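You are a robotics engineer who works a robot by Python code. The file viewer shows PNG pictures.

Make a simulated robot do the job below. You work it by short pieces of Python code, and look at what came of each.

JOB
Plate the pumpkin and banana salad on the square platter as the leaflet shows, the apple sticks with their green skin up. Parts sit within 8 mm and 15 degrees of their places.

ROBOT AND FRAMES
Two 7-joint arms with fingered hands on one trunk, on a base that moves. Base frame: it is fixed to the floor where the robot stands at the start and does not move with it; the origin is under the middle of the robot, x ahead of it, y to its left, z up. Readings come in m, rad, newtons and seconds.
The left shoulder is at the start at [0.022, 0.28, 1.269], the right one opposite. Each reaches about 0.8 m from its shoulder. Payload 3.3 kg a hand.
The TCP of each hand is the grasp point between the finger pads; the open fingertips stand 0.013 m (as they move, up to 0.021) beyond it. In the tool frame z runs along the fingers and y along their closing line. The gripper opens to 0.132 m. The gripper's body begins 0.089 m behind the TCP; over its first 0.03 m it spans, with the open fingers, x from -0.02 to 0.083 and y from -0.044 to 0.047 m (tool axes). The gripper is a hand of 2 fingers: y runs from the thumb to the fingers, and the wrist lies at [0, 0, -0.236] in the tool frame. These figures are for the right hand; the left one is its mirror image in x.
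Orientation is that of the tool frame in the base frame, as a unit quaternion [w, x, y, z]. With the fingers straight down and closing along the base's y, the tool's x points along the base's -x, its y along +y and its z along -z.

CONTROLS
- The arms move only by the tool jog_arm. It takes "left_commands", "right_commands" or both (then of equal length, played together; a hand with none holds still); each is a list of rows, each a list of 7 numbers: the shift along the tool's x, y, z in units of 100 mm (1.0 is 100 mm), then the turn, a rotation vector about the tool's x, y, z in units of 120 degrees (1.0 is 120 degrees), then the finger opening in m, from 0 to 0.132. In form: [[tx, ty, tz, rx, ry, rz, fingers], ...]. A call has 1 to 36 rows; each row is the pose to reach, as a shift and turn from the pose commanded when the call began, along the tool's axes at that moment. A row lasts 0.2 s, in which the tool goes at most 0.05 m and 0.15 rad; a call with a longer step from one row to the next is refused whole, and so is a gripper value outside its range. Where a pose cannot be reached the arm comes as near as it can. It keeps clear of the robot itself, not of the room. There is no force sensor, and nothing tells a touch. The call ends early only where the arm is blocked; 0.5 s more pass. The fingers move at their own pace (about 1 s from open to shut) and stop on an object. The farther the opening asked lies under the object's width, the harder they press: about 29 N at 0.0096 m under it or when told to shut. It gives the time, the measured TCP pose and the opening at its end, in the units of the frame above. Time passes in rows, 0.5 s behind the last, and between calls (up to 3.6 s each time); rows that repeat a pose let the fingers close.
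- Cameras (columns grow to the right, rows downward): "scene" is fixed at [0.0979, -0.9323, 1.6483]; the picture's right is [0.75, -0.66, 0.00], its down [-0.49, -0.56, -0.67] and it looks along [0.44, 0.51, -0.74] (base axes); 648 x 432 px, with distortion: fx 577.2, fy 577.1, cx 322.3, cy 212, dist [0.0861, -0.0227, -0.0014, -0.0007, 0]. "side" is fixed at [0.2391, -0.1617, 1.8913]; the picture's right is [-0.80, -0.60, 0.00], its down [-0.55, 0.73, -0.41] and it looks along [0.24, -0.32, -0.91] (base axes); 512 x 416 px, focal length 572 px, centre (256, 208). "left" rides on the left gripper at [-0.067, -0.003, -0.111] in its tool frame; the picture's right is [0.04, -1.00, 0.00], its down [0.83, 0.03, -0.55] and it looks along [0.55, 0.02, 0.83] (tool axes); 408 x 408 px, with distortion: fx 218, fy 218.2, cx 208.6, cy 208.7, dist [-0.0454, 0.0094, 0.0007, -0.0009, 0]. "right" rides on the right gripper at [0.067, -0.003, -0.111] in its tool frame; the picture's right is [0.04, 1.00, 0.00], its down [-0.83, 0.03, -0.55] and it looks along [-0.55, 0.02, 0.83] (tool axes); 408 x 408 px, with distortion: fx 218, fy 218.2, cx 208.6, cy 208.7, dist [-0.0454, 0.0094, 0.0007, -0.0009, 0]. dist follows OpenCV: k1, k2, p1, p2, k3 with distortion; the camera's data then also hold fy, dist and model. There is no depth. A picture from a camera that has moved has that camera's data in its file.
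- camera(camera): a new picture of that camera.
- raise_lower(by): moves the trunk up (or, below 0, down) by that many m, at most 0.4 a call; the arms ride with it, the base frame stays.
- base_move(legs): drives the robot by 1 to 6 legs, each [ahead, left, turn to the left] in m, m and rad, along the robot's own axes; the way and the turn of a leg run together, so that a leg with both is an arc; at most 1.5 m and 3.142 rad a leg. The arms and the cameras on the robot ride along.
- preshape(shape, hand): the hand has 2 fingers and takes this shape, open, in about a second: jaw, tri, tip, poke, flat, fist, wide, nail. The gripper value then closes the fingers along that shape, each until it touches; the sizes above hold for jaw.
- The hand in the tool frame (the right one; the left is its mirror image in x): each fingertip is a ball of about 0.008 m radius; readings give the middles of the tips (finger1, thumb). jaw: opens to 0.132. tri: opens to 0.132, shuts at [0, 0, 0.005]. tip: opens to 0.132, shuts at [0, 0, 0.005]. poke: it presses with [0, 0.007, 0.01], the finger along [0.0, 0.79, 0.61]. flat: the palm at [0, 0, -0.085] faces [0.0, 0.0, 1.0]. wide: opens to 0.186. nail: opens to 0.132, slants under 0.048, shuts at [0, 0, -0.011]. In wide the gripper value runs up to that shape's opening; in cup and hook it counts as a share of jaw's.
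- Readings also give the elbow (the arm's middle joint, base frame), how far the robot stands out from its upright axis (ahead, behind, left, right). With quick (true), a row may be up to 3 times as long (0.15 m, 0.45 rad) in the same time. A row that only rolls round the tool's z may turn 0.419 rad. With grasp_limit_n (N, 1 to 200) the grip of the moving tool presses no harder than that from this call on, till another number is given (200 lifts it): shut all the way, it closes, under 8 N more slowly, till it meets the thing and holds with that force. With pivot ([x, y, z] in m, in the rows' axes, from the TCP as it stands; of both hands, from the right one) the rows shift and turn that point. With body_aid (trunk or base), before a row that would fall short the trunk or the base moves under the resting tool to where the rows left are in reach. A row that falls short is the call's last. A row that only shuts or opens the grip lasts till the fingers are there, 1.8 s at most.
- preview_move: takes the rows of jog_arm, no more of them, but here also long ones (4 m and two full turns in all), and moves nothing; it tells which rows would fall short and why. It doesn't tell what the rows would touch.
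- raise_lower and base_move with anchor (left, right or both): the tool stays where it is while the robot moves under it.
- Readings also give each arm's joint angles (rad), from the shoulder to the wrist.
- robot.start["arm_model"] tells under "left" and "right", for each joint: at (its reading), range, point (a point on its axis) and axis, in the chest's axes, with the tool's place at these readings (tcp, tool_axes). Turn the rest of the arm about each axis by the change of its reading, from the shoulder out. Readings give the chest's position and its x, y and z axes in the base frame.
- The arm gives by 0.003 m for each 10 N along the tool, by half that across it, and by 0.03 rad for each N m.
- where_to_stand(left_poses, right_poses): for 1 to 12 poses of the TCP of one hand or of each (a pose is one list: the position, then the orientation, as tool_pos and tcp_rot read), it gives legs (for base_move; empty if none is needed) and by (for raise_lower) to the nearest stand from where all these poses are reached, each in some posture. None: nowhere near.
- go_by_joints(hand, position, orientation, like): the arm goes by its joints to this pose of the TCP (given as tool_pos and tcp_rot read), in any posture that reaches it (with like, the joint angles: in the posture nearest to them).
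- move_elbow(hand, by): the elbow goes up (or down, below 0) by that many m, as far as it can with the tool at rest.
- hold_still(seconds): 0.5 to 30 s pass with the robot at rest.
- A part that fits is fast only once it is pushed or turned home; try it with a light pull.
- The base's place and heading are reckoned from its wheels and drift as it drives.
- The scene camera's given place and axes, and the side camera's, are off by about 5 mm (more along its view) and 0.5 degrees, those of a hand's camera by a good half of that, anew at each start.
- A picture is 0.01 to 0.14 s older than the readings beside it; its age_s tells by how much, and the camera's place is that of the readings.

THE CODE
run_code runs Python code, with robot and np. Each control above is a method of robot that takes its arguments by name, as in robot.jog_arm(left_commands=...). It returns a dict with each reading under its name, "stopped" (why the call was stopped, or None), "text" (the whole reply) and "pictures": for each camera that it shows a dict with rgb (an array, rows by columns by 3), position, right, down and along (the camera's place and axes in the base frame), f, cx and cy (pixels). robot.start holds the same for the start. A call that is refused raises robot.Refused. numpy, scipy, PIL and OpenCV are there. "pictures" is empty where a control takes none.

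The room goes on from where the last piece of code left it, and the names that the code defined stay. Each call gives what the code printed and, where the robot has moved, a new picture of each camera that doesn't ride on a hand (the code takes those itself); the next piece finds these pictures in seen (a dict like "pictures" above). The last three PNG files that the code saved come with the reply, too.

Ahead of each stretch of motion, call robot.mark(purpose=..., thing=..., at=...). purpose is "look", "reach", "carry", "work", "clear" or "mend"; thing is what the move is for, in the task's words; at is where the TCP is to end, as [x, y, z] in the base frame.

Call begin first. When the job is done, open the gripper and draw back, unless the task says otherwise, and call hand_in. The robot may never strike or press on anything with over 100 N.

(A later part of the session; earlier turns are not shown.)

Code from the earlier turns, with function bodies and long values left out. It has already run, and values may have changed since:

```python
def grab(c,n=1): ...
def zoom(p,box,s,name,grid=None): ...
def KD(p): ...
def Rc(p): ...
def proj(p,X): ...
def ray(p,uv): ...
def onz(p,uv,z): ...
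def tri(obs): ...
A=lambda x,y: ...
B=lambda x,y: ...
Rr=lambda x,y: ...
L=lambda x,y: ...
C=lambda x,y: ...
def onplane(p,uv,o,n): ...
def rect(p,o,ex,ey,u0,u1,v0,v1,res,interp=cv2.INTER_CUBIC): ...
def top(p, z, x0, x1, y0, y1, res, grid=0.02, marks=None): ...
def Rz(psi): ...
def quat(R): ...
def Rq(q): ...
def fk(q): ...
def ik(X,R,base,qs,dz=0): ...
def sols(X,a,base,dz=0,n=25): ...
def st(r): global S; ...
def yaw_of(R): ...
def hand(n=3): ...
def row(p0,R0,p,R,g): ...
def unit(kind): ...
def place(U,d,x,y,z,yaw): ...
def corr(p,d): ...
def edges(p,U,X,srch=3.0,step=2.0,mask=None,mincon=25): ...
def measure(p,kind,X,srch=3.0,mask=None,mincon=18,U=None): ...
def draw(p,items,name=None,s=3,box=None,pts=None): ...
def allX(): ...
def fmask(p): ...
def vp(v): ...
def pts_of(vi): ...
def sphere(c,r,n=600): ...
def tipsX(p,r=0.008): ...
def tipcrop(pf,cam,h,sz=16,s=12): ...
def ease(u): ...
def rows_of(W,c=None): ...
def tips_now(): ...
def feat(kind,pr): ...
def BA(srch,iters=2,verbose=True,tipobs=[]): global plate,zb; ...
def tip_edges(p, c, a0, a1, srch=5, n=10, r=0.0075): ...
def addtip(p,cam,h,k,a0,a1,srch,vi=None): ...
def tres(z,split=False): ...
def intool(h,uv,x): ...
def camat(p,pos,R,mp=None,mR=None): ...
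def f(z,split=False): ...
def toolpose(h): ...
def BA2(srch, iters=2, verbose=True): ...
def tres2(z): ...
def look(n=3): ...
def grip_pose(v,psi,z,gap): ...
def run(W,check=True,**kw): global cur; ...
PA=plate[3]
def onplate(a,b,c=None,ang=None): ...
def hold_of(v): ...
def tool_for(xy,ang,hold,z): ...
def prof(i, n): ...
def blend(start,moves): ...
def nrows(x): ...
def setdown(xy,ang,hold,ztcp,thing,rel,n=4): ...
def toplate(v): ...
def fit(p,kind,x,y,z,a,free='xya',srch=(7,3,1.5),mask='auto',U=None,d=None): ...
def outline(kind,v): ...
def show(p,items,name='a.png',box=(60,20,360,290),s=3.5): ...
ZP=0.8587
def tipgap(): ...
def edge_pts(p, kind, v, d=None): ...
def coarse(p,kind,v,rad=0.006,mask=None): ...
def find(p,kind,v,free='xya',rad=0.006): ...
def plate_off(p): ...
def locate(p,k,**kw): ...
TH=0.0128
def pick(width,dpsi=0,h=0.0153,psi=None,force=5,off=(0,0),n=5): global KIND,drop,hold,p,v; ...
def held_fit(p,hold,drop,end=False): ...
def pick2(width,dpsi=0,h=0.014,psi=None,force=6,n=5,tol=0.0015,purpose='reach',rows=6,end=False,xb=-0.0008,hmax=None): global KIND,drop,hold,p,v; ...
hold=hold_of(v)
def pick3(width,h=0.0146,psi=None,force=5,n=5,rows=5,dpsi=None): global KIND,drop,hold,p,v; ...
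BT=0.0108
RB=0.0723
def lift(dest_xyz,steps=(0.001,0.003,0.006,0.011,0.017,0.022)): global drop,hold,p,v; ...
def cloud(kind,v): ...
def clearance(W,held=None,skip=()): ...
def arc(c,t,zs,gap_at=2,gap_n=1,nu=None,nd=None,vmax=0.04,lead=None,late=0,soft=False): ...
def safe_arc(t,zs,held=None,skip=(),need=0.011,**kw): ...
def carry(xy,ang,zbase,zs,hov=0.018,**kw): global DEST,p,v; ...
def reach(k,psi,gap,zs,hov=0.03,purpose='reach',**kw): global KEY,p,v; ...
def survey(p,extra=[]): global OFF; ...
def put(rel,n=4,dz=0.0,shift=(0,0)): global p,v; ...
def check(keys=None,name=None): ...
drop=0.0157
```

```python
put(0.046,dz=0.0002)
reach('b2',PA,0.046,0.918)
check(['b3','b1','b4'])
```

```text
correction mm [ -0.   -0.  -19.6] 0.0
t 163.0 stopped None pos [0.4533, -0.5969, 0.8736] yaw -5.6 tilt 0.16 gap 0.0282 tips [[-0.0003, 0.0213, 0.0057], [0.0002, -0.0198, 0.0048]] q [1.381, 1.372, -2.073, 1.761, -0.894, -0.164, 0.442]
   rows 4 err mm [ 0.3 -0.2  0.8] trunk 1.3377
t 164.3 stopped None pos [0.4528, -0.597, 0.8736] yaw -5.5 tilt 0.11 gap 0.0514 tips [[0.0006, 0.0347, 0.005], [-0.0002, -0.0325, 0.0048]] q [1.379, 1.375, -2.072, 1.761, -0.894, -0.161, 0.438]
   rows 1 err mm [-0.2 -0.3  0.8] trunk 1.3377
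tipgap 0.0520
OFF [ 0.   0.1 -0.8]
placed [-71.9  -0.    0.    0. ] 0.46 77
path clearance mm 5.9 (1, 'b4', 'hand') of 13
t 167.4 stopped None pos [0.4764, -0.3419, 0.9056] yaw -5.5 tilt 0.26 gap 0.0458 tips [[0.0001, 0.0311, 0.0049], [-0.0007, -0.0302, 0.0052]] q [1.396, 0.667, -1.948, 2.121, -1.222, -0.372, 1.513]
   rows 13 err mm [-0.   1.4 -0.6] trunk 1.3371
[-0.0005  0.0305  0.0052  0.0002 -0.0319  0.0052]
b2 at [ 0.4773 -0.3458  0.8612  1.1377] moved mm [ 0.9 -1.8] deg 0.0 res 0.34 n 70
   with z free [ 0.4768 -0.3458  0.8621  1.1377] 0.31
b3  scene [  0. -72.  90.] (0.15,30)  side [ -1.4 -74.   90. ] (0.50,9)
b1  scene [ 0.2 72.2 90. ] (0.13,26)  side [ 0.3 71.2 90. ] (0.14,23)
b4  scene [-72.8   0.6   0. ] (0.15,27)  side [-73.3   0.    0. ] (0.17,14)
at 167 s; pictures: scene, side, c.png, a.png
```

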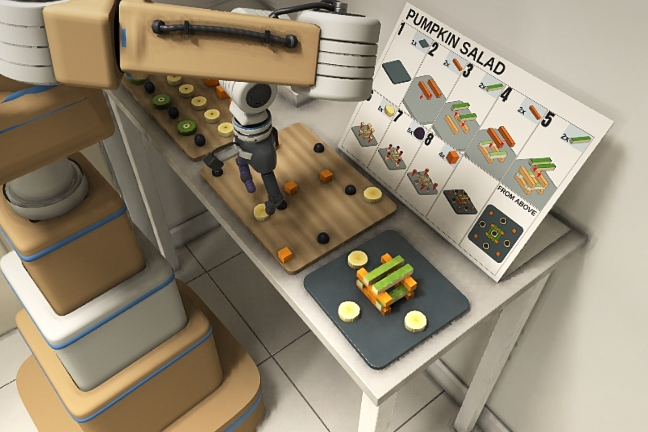

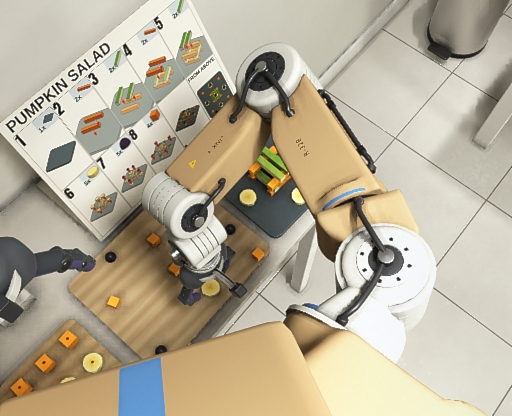

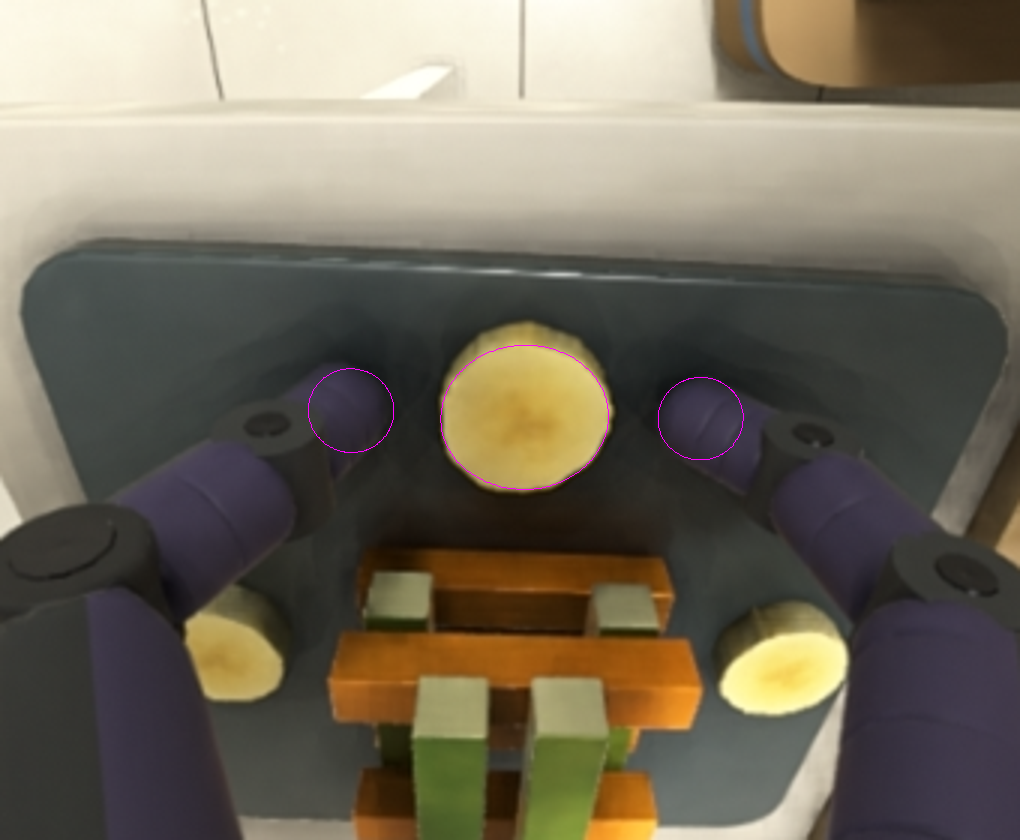

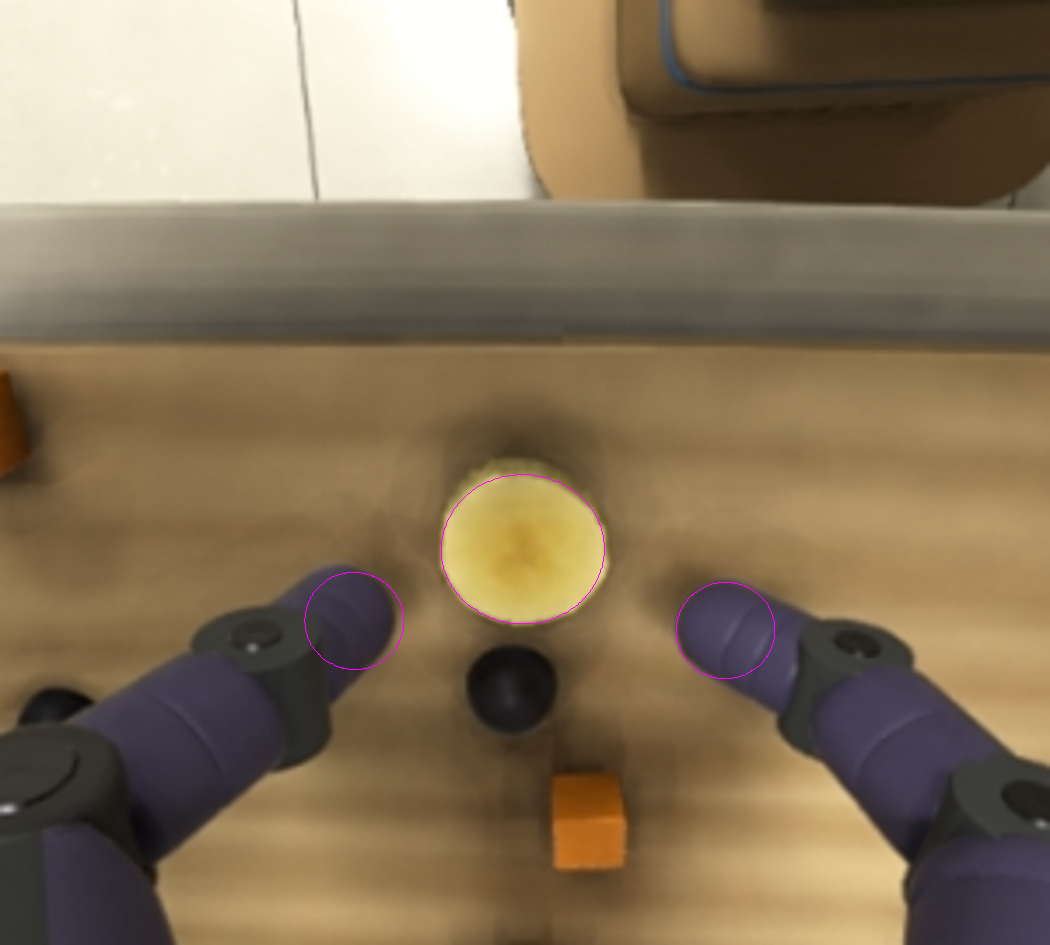

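```python
pick3(0.0323,h=0.0145)
assert 0.024<tipgap()<0.0305 and abs(hold[0])<0.003 and drop<0.0172
drop=0.0157
carry(onplate(0.0005,-0.0002),PA,ZP+4*TH,0.951,soft=True)
```

```text
t 170.6 stopped None pos [0.4765, -0.3447, 0.8769] yaw -5.5 tilt 0.16 gap 0.0293 tips [[0.0004, 0.0217, 0.0044], [-0.0002, -0.0213, 0.0037]] q [1.335, 0.66, -1.991, 2.032, -1.133, -0.415, 1.417]
   rows 10 err mm [-0.8  0.4  1.3] trunk 1.3367
hold [-0.2069 -0.4687  0.    ] drop 0.0151 (by size 0.0151) res 0.25 n 32 tipgap 0.0259 [-0.0005  0.0213  0.0046  0.0002 -0.021   0.0036]
path clearance mm 10.8 (2, 'g2', 'part') of 17
t 174.3 stopped None pos [0.525, -0.6031, 0.9433] yaw -5.5 tilt 0.26 gap 0.0292 tips [[0.0004, 0.0217, 0.0044], [-0.0002, -0.0213, 0.0037]] q [1.599, 1.255, -2.005, 1.607, -1.162, -0.01, 0.447]
   rows 17 err mm [-1.   0.1 -0.3] trunk 1.3418
hold now [-0.6659 -0.4176  0.    ] drop 0.0157 res 0.18 n 16 tipgap 0.0258
OFF [ 0.5 -0.1 -0.2]
at 174 s; pictures: scene, side, a.png, b.png
```

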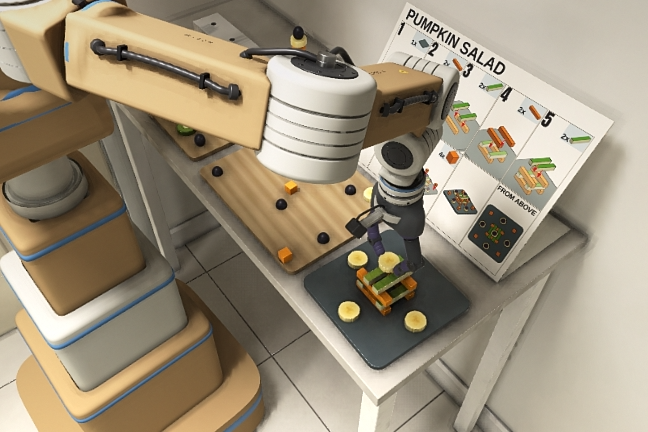

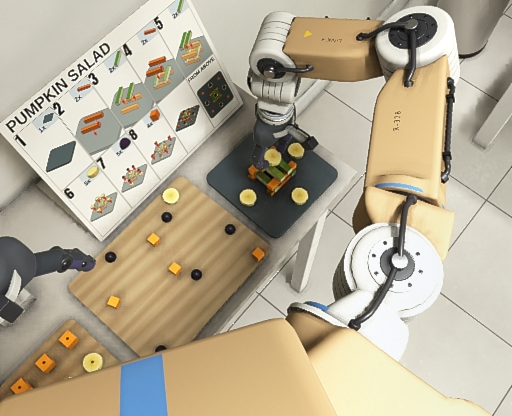

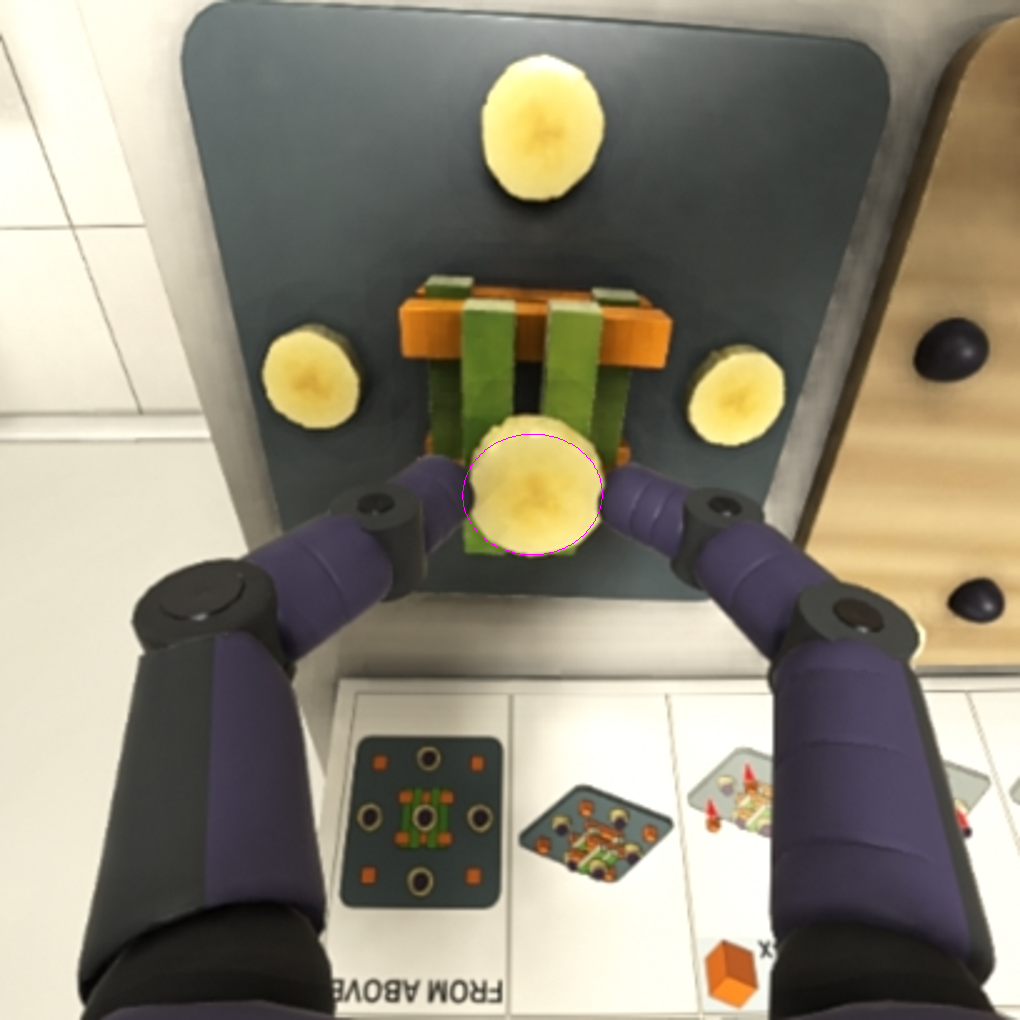

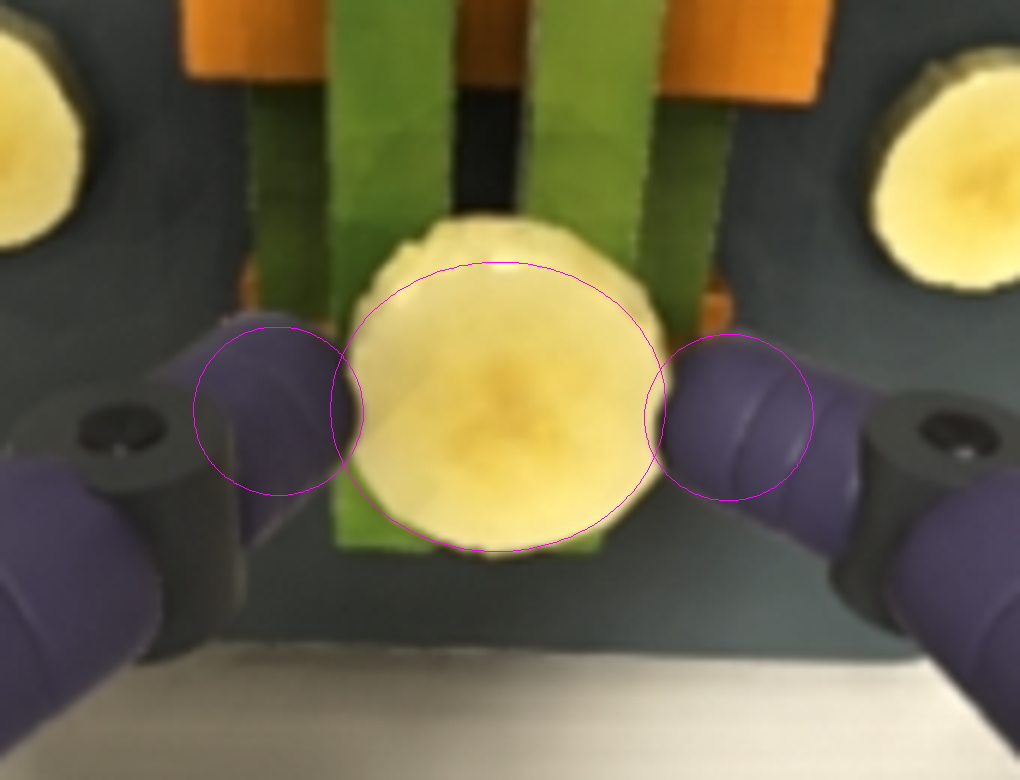

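```python
put(0.046,dz=0.0,n=5)
reach('b5',-14,0.046,0.955)
check(['b2','A2','A4'])
```

```text
correction mm [  0.   -0.6 -18.1] 0.0
t 175.5 stopped None pos [0.5253, -0.6044, 0.9263] yaw -5.5 tilt 0.26 gap 0.0292 tips [[0.0004, 0.0217, 0.0044], [-0.0002, -0.0213, 0.0037]] q [1.548, 1.236, -2.014, 1.576, -1.105, -0.016, 0.438]
   rows 5 err mm [-0.7 -0.6  0.8] trunk 1.3418
t 176.5 stopped None pos [0.5252, -0.6043, 0.9264] yaw -5.5 tilt 0.16 gap 0.0468 tips [[-0.0001, 0.0308, 0.0055], [0.0003, -0.032, 0.0039]] q [1.548, 1.237, -2.014, 1.578, -1.105, -0.017, 0.438]
   rows 1 err mm [-0.8 -0.5  0.9] trunk 1.3418
tipgap 0.0469
OFF [ 0.3 -0.2 -1. ]
placed [ 1.1 -0.  51.2  0. ] 0.43 66
path clearance mm 5.9 (1, 'b2', 'hand') of 13
t 179.5 stopped None pos [0.6542, -0.4418, 0.9078] yaw -14.2 tilt 0.16 gap 0.0469 tips [[-0.0001, 0.0308, 0.0055], [0.0003, -0.032, 0.0039]] q [1.459, 0.6, -1.939, 1.171, -1.131, 0.073, 0.853]
   rows 13 err mm [-1.3 -0.1  1.6] trunk 1.3387
[-0.0001  0.0306  0.0052 -0.0003 -0.0322  0.0042]
b5 at [ 0.6554 -0.4423  0.8612 -1.849 ] moved mm [0.1 0.1] deg 0.0 res 0.26 n 70
   with z free [ 0.6556 -0.4423  0.8609 -1.849 ] 0.27
b2  scene [0.3 0.8 0. ] (0.24,27)  side [ 0.5 -0.5  0. ] (0.12,13)
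A2  scene [ 1.4 10.2 -0.1] (0.12,34)  side [ 1.5  9.2 -0.9] (0.22,28)
A4  scene [  2.3 -11.    0.1] (0.14,35)  side [  4.    1.2 -19.3] (0.08,23)
at 180 s; pictures: scene, side, c.png, a.png
```

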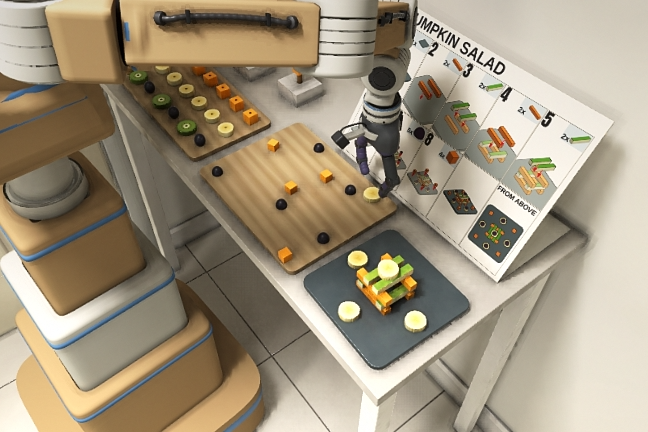

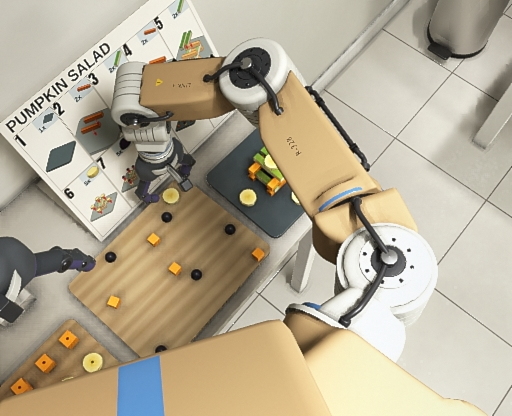

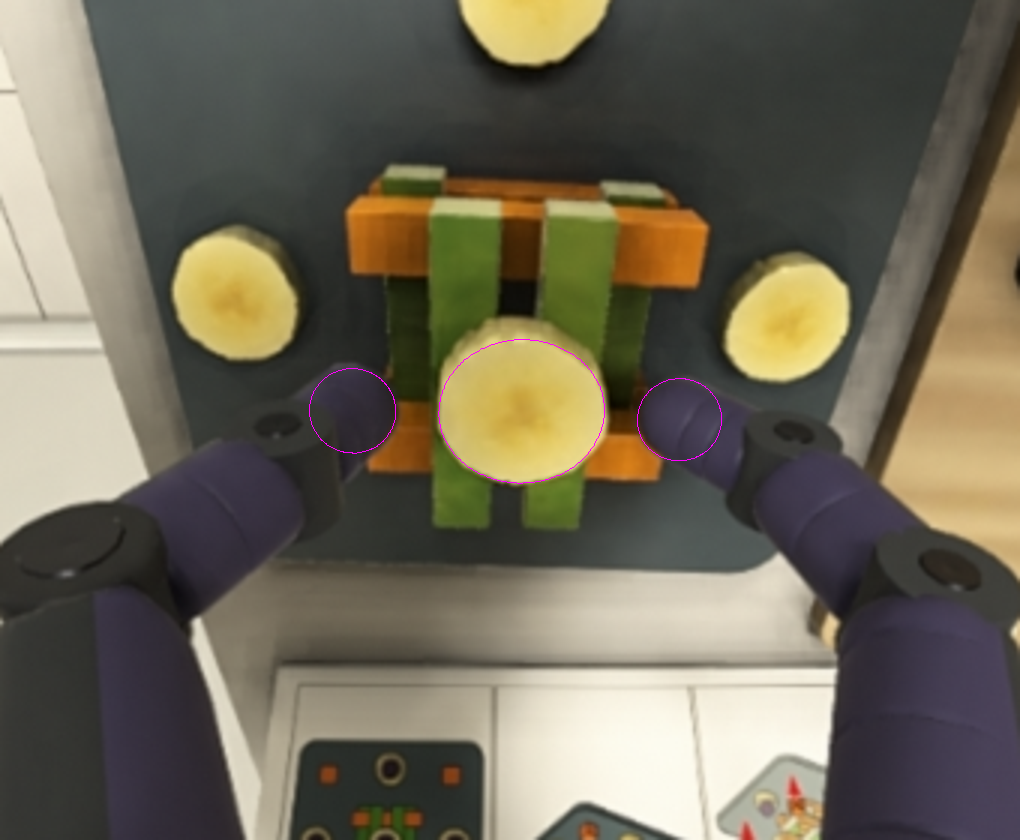

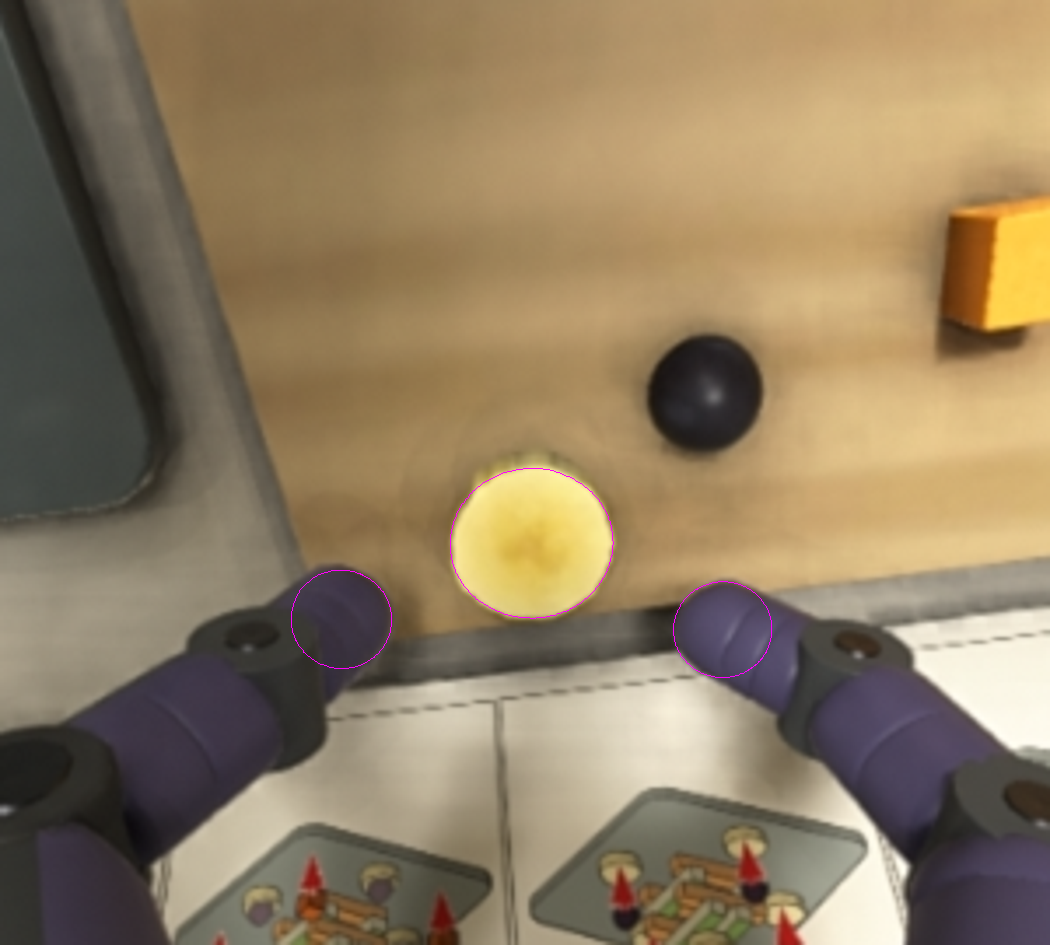

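```python
pick3(0.0323,h=0.0145)
assert 0.024<tipgap()<0.0305 and abs(hold[0])<0.003 and drop<0.0172
drop=0.0157
carry(onplate(RB,0),PA,ZP,0.912,soft=True)
```

```text
t 182.4 stopped None pos [0.6556, -0.4415, 0.8768] yaw -14.3 tilt 0.11 gap 0.0305 tips [[-0.0005, 0.0234, 0.0055], [0.0004, -0.02, 0.0039]] q [1.381, 0.553, -1.953, 1.065, -1.063, 0.079, 0.812]
   rows 10 err mm [-0.   0.1  2. ] trunk 1.3387
hold [0.5317 2.2759 0.    ] drop 0.0144 (by size 0.0130) res 0.48 n 36 tipgap 0.0268 [ 0.0002  0.0232  0.0048 -0.0002 -0.0199  0.0038]
path clearance mm 11.6 (1, 'g4', 'hand') of 14
t 185.6 stopped None pos [0.5971, -0.6151, 0.8922] yaw -5.7 tilt 0.11 gap 0.0301 tips [[-0.0005, 0.0234, 0.0055], [0.0004, -0.02, 0.0039]] q [1.45, 0.937, -2.073, 1.089, -0.991, 0.194, 0.33]
   rows 14 err mm [-0.8 -2.1 -0.2] trunk 1.3386
hold now [-0.2872  2.0509  0.    ] drop 0.0157 res 0.37 n 36 tipgap 0.0278
OFF [ 0.2  0.9 -0.4]
at 186 s; pictures: scene, side, a.png, b.png
```

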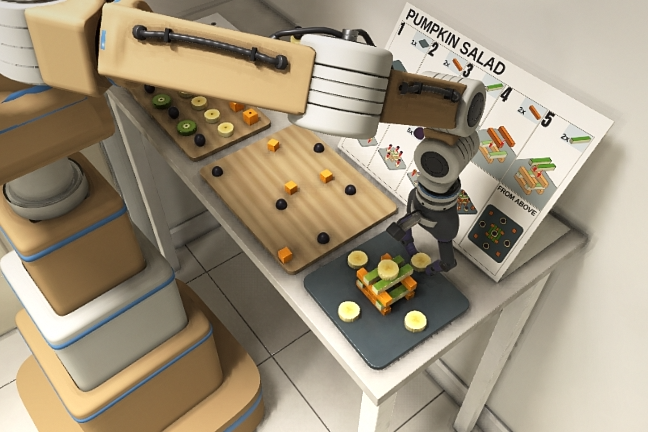

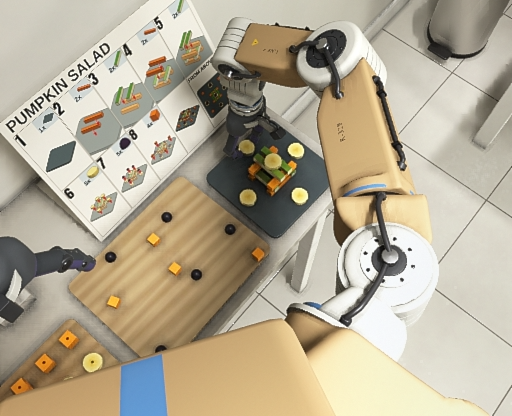

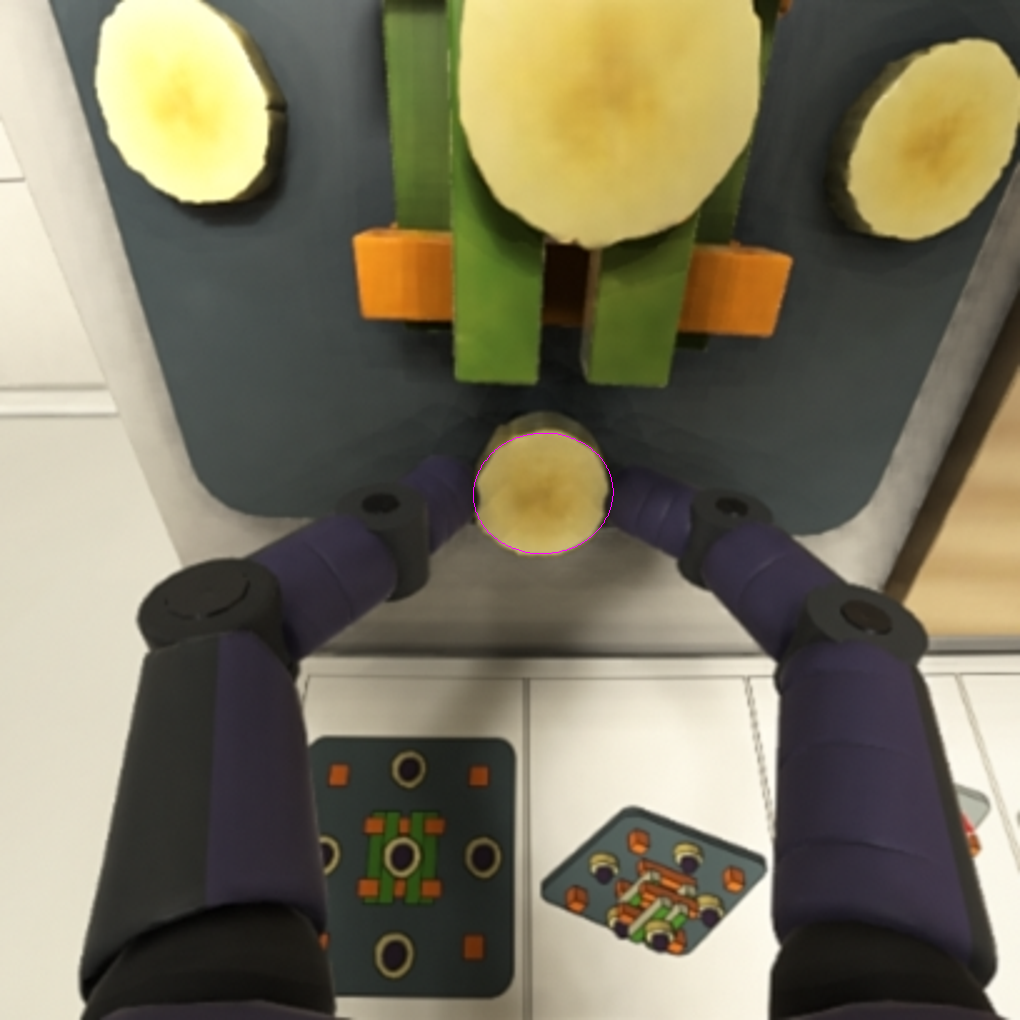

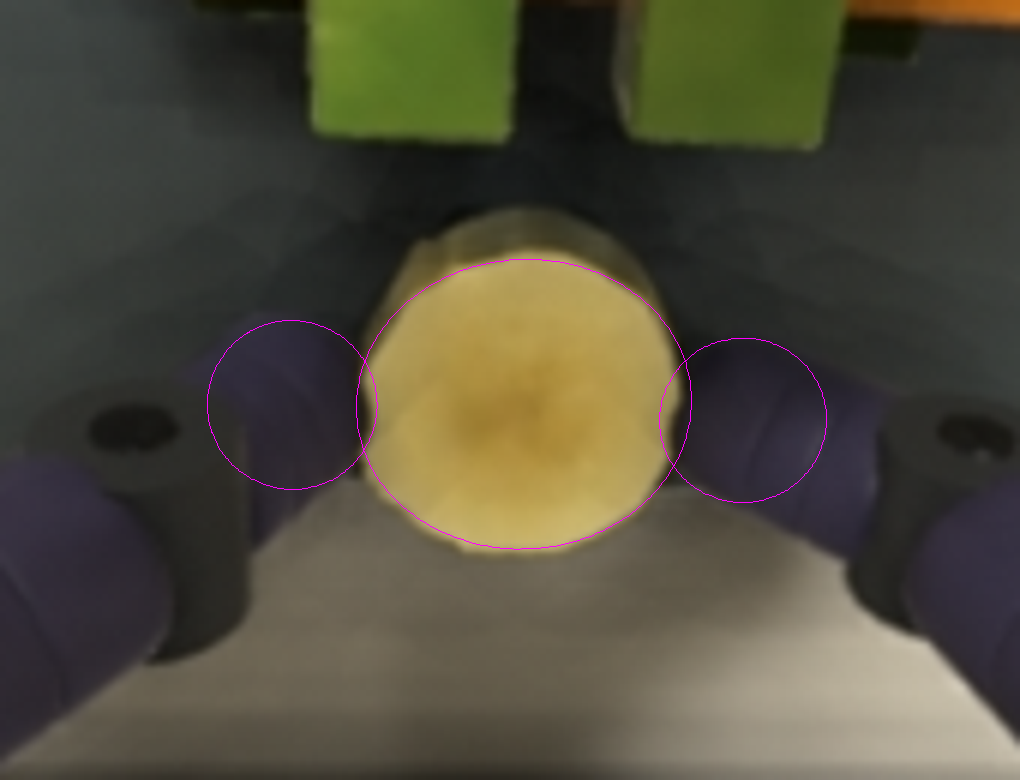

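```python
put(0.046,dz=-0.0008)
reach('g4',PA,0.034,0.918,gap_at=4)
check(['b5','b2'])
```

```text
correction mm [ -0.5   1.4 -19.2] 0.0
t 186.6 stopped None pos [0.5978, -0.6113, 0.8735] yaw -5.8 tilt 0.11 gap 0.0301 tips [[-0.0005, 0.0234, 0.0055], [0.0004, -0.02, 0.0039]] q [1.393, 0.906, -2.07, 1.04, -0.948, 0.201, 0.332]
   rows 4 err mm [0.4 0.3 0.3] trunk 1.3387
t 188.1 stopped None pos [0.5979, -0.611, 0.873] yaw -5.8 tilt 0.00 gap 0.048 tips [[0.0002, 0.0303, 0.0042], [0.0002, -0.0313, 0.0046]] q [1.389, 0.906, -2.068, 1.037, -0.946, 0.204, 0.33]
   rows 1 err mm [ 0.5  0.6 -0.2] trunk 1.3386
tipgap 0.0439
OFF [-0.2 -0.5 -0.4]
placed [72.2  0.6  0.   0. ] 0.37 74
path clearance mm 6.8 (1, 'b5', 'hand') of 12
t 190.8 stopped None pos [0.636, -0.4023, 0.9071] yaw -5.8 tilt 0.11 gap 0.0325 tips [[-0.0003, 0.0253, 0.0056], [0.0006, -0.0259, 0.0049]] q [1.478, 0.581, -1.963, 1.349, -1.121, 0.012, 0.888]
   rows 12 err mm [0.6 1.3 0.9] trunk 1.3385
[-0.0002  0.0247  0.0062 -0.0003 -0.0265  0.0052]
g4 at [ 0.635  -0.4054  0.8612 -0.0894] moved mm [-0.3 -1.1] deg 0.0 res 0.06 n 47
   with z free [ 0.6352 -0.4054  0.8608 -0.0894] 0.05
b5  scene [72.3  1.2  0. ] (0.19,25)  side [72.2  0.2  0. ] (0.10,23)
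b2  scene [0.3 0.8 0. ] (0.21,27)  side [ 0.4 -0.3  0. ] (0.09,11)
at 191 s; pictures: scene, side, c.png, a.png
```

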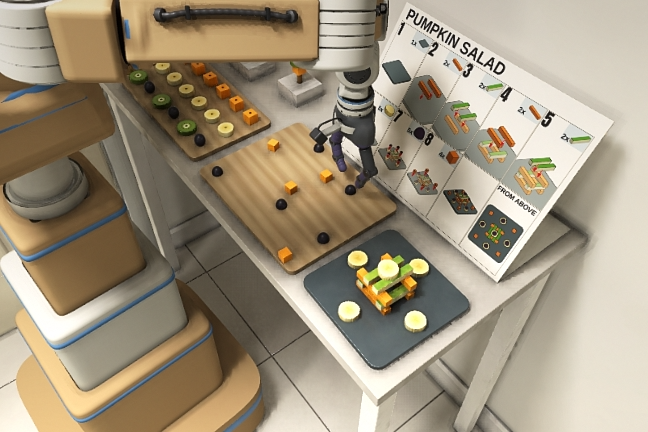

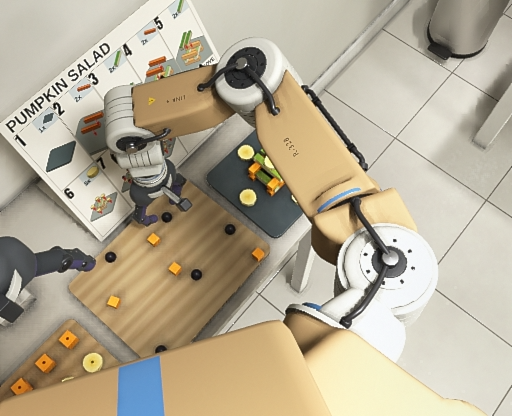

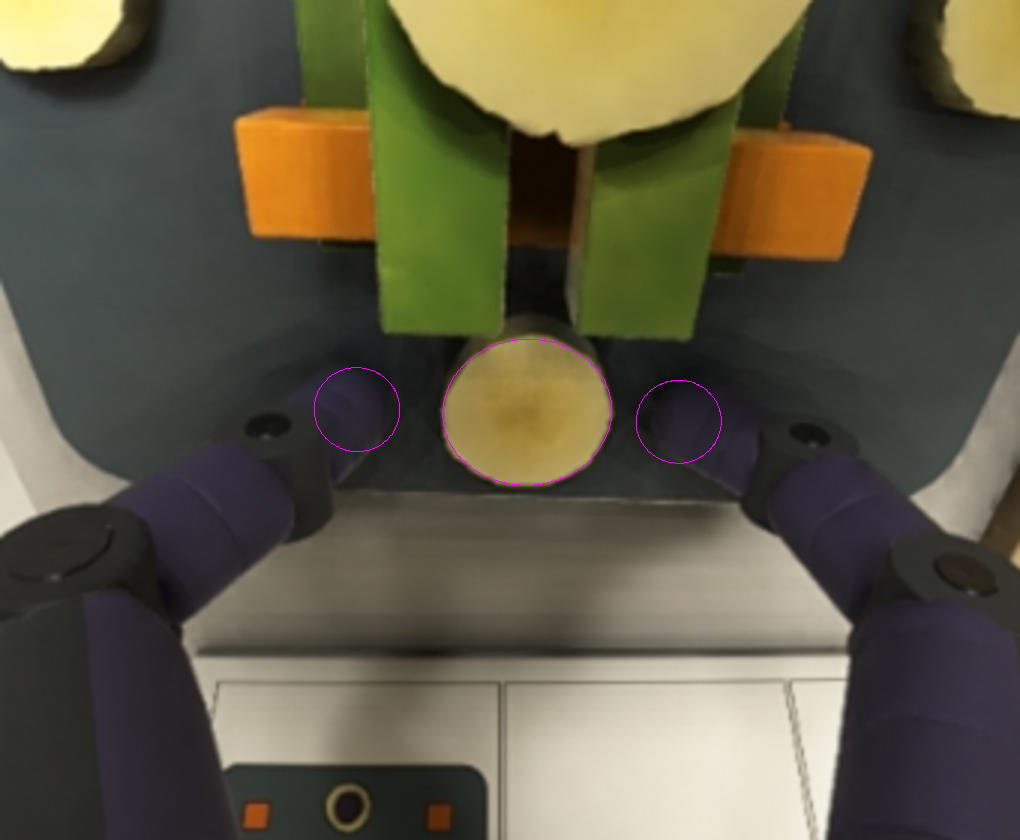

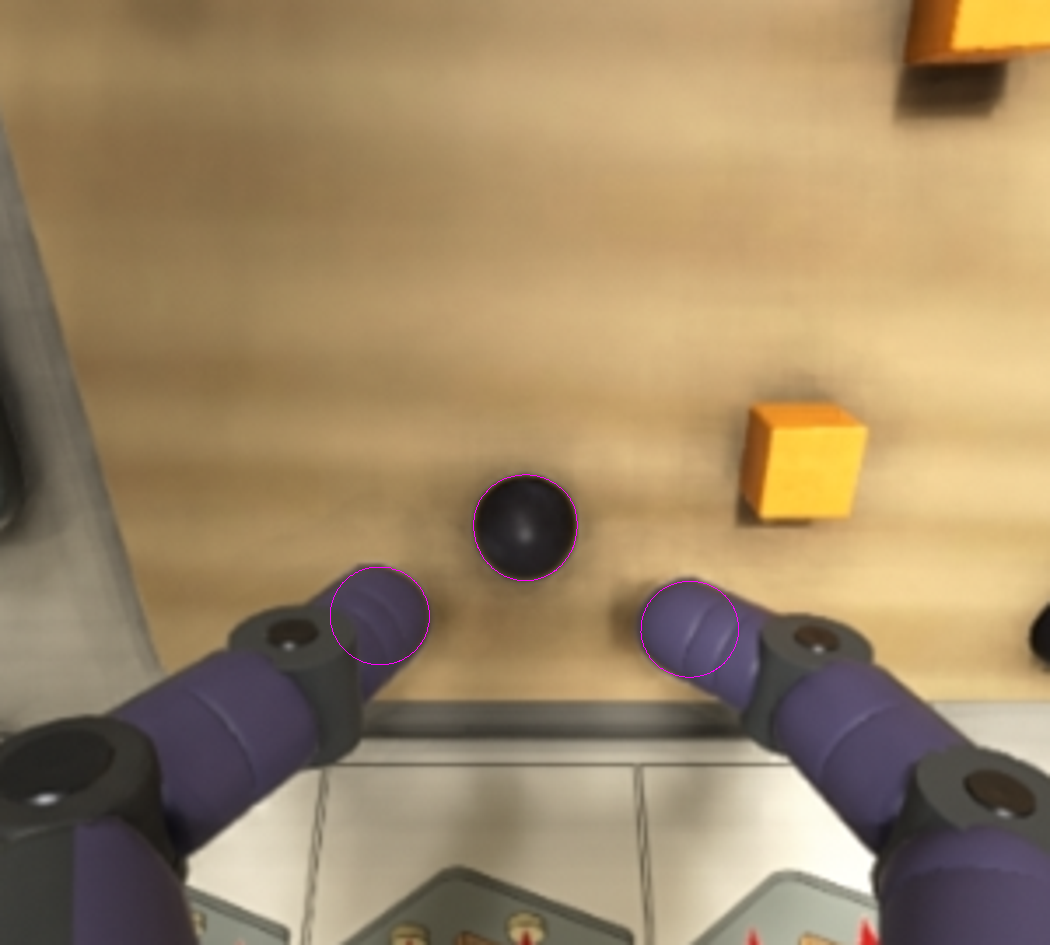

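```python
pick3(0.019,h=0.014,force=4,rows=6)
import shutil;shutil.copy('b.png','c.png')
assert 0.011<tipgap()<0.018 and abs(hold[0])<0.003
lift(np.r_[onplate(RB,0),ZP+BT+drop])
zoom(grab('scene',3),(300,130,400,220),9,'a.png')
```

```text
t 193.6 stopped None pos [0.6366, -0.4035, 0.8762] yaw -5.8 tilt 0.26 gap 0.0146 tips [[-0.0006, 0.0146, 0.0055], [0.0003, -0.0148, 0.0045]] q [1.403, 0.546, -1.977, 1.26, -1.056, 0.0, 0.845]
   rows 11 err mm [1.5 1.2 1.7] trunk 1.3385
hold [-0.2723 -0.6843  0.    ] drop 0.0144 (by size 0.0150) res 0.05 n 16 tipgap 0.0128 [ 0.0004  0.0138  0.0045  0.0005 -0.0154  0.0035]
t 195.4 stopped None pos [0.6354, -0.4063, 0.898] yaw -5.8 tilt 0.11 gap 0.0129 tips [[-0.0005, 0.0149, 0.0051], [-0.0001, -0.0148, 0.0049]] q [1.45, 0.574, -1.957, 1.314, -1.107, 0.005, 0.864]
   rows 6 err mm [ 0.3 -1.6  1.5] trunk 1.3385
tipgap 0.013749620576530765
[-0.102  -0.2925  0.    ] by size 0.015491075482595207 0.08589446844637072 15
at 195 s; pictures: scene, side, c.png, b.png, a.png
```

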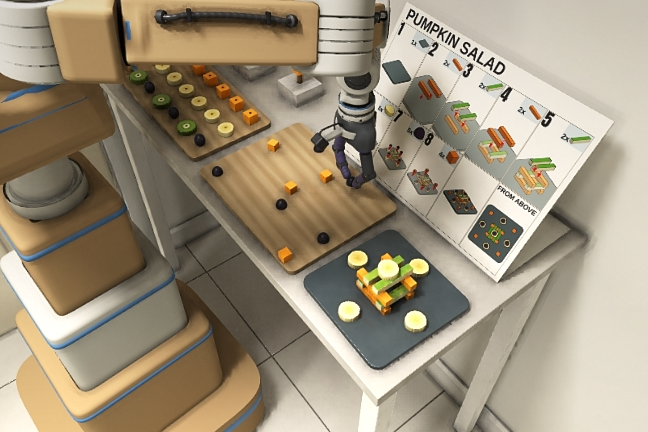

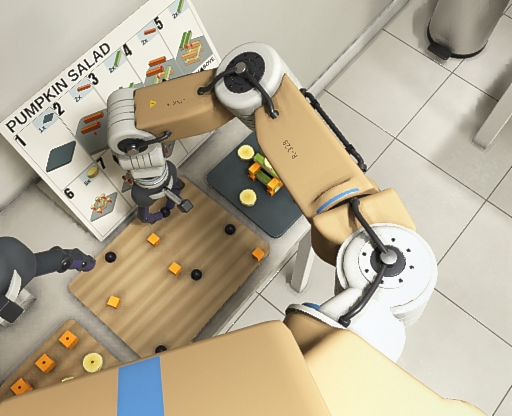

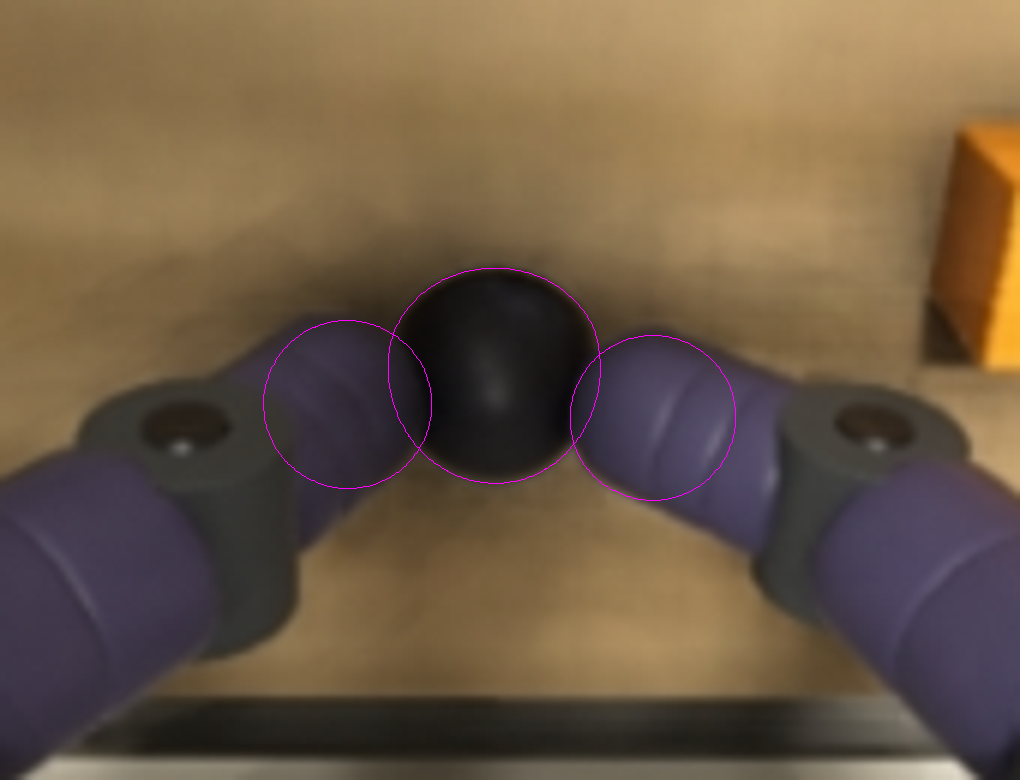

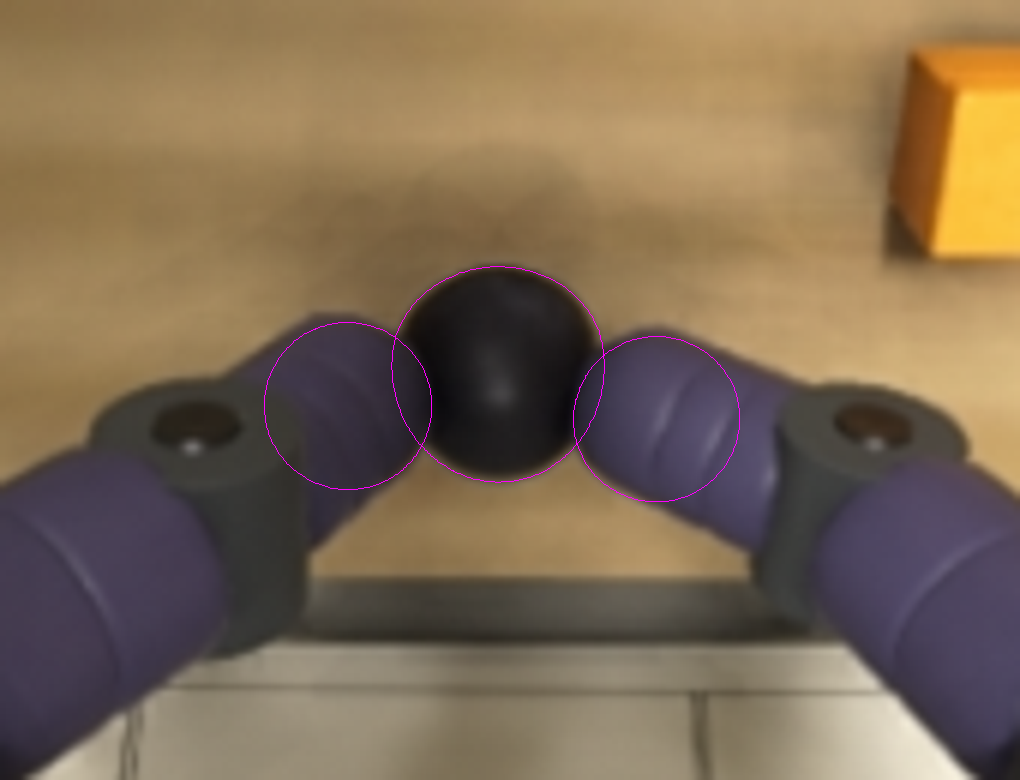

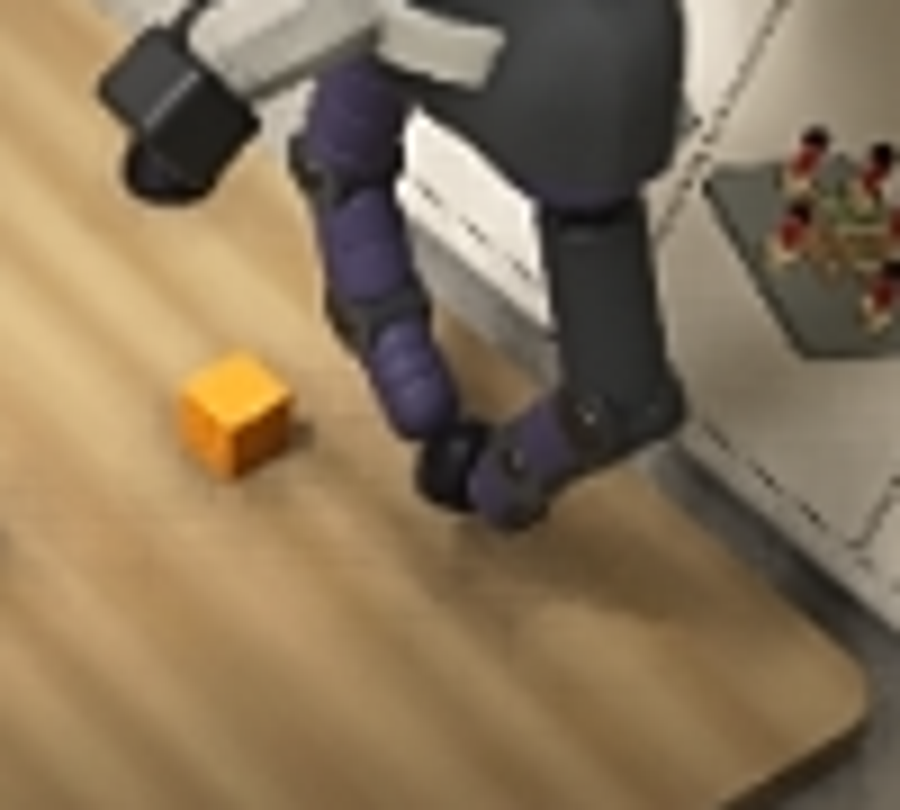

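```python
drop=0.015
carry(onplate(RB,0.0004),PA,ZP+BT,0.914,hov=0.016,lead=0)
```

```text
path clearance mm 16.0 (10, 'b5', 'part') of 10
t 197.8 stopped None pos [0.5969, -0.6091, 0.9003] yaw -5.8 tilt 0.11 gap 0.0128 tips [[0.0002, 0.0144, 0.0054], [-0.0001, -0.0148, 0.0049]] q [1.482, 0.951, -2.075, 1.138, -1.016, 0.178, 0.353]
   rows 10 err mm [-0.6  0.4 -0.2] trunk 1.3382
hold now [-0.3272 -0.3045  0.    ] drop 0.0150 res 0.11 n 15 tipgap 0.0128
OFF [ 0.3 -0.7 -0.6]
at 198 s; pictures: scene, side, a.png, b.png
```

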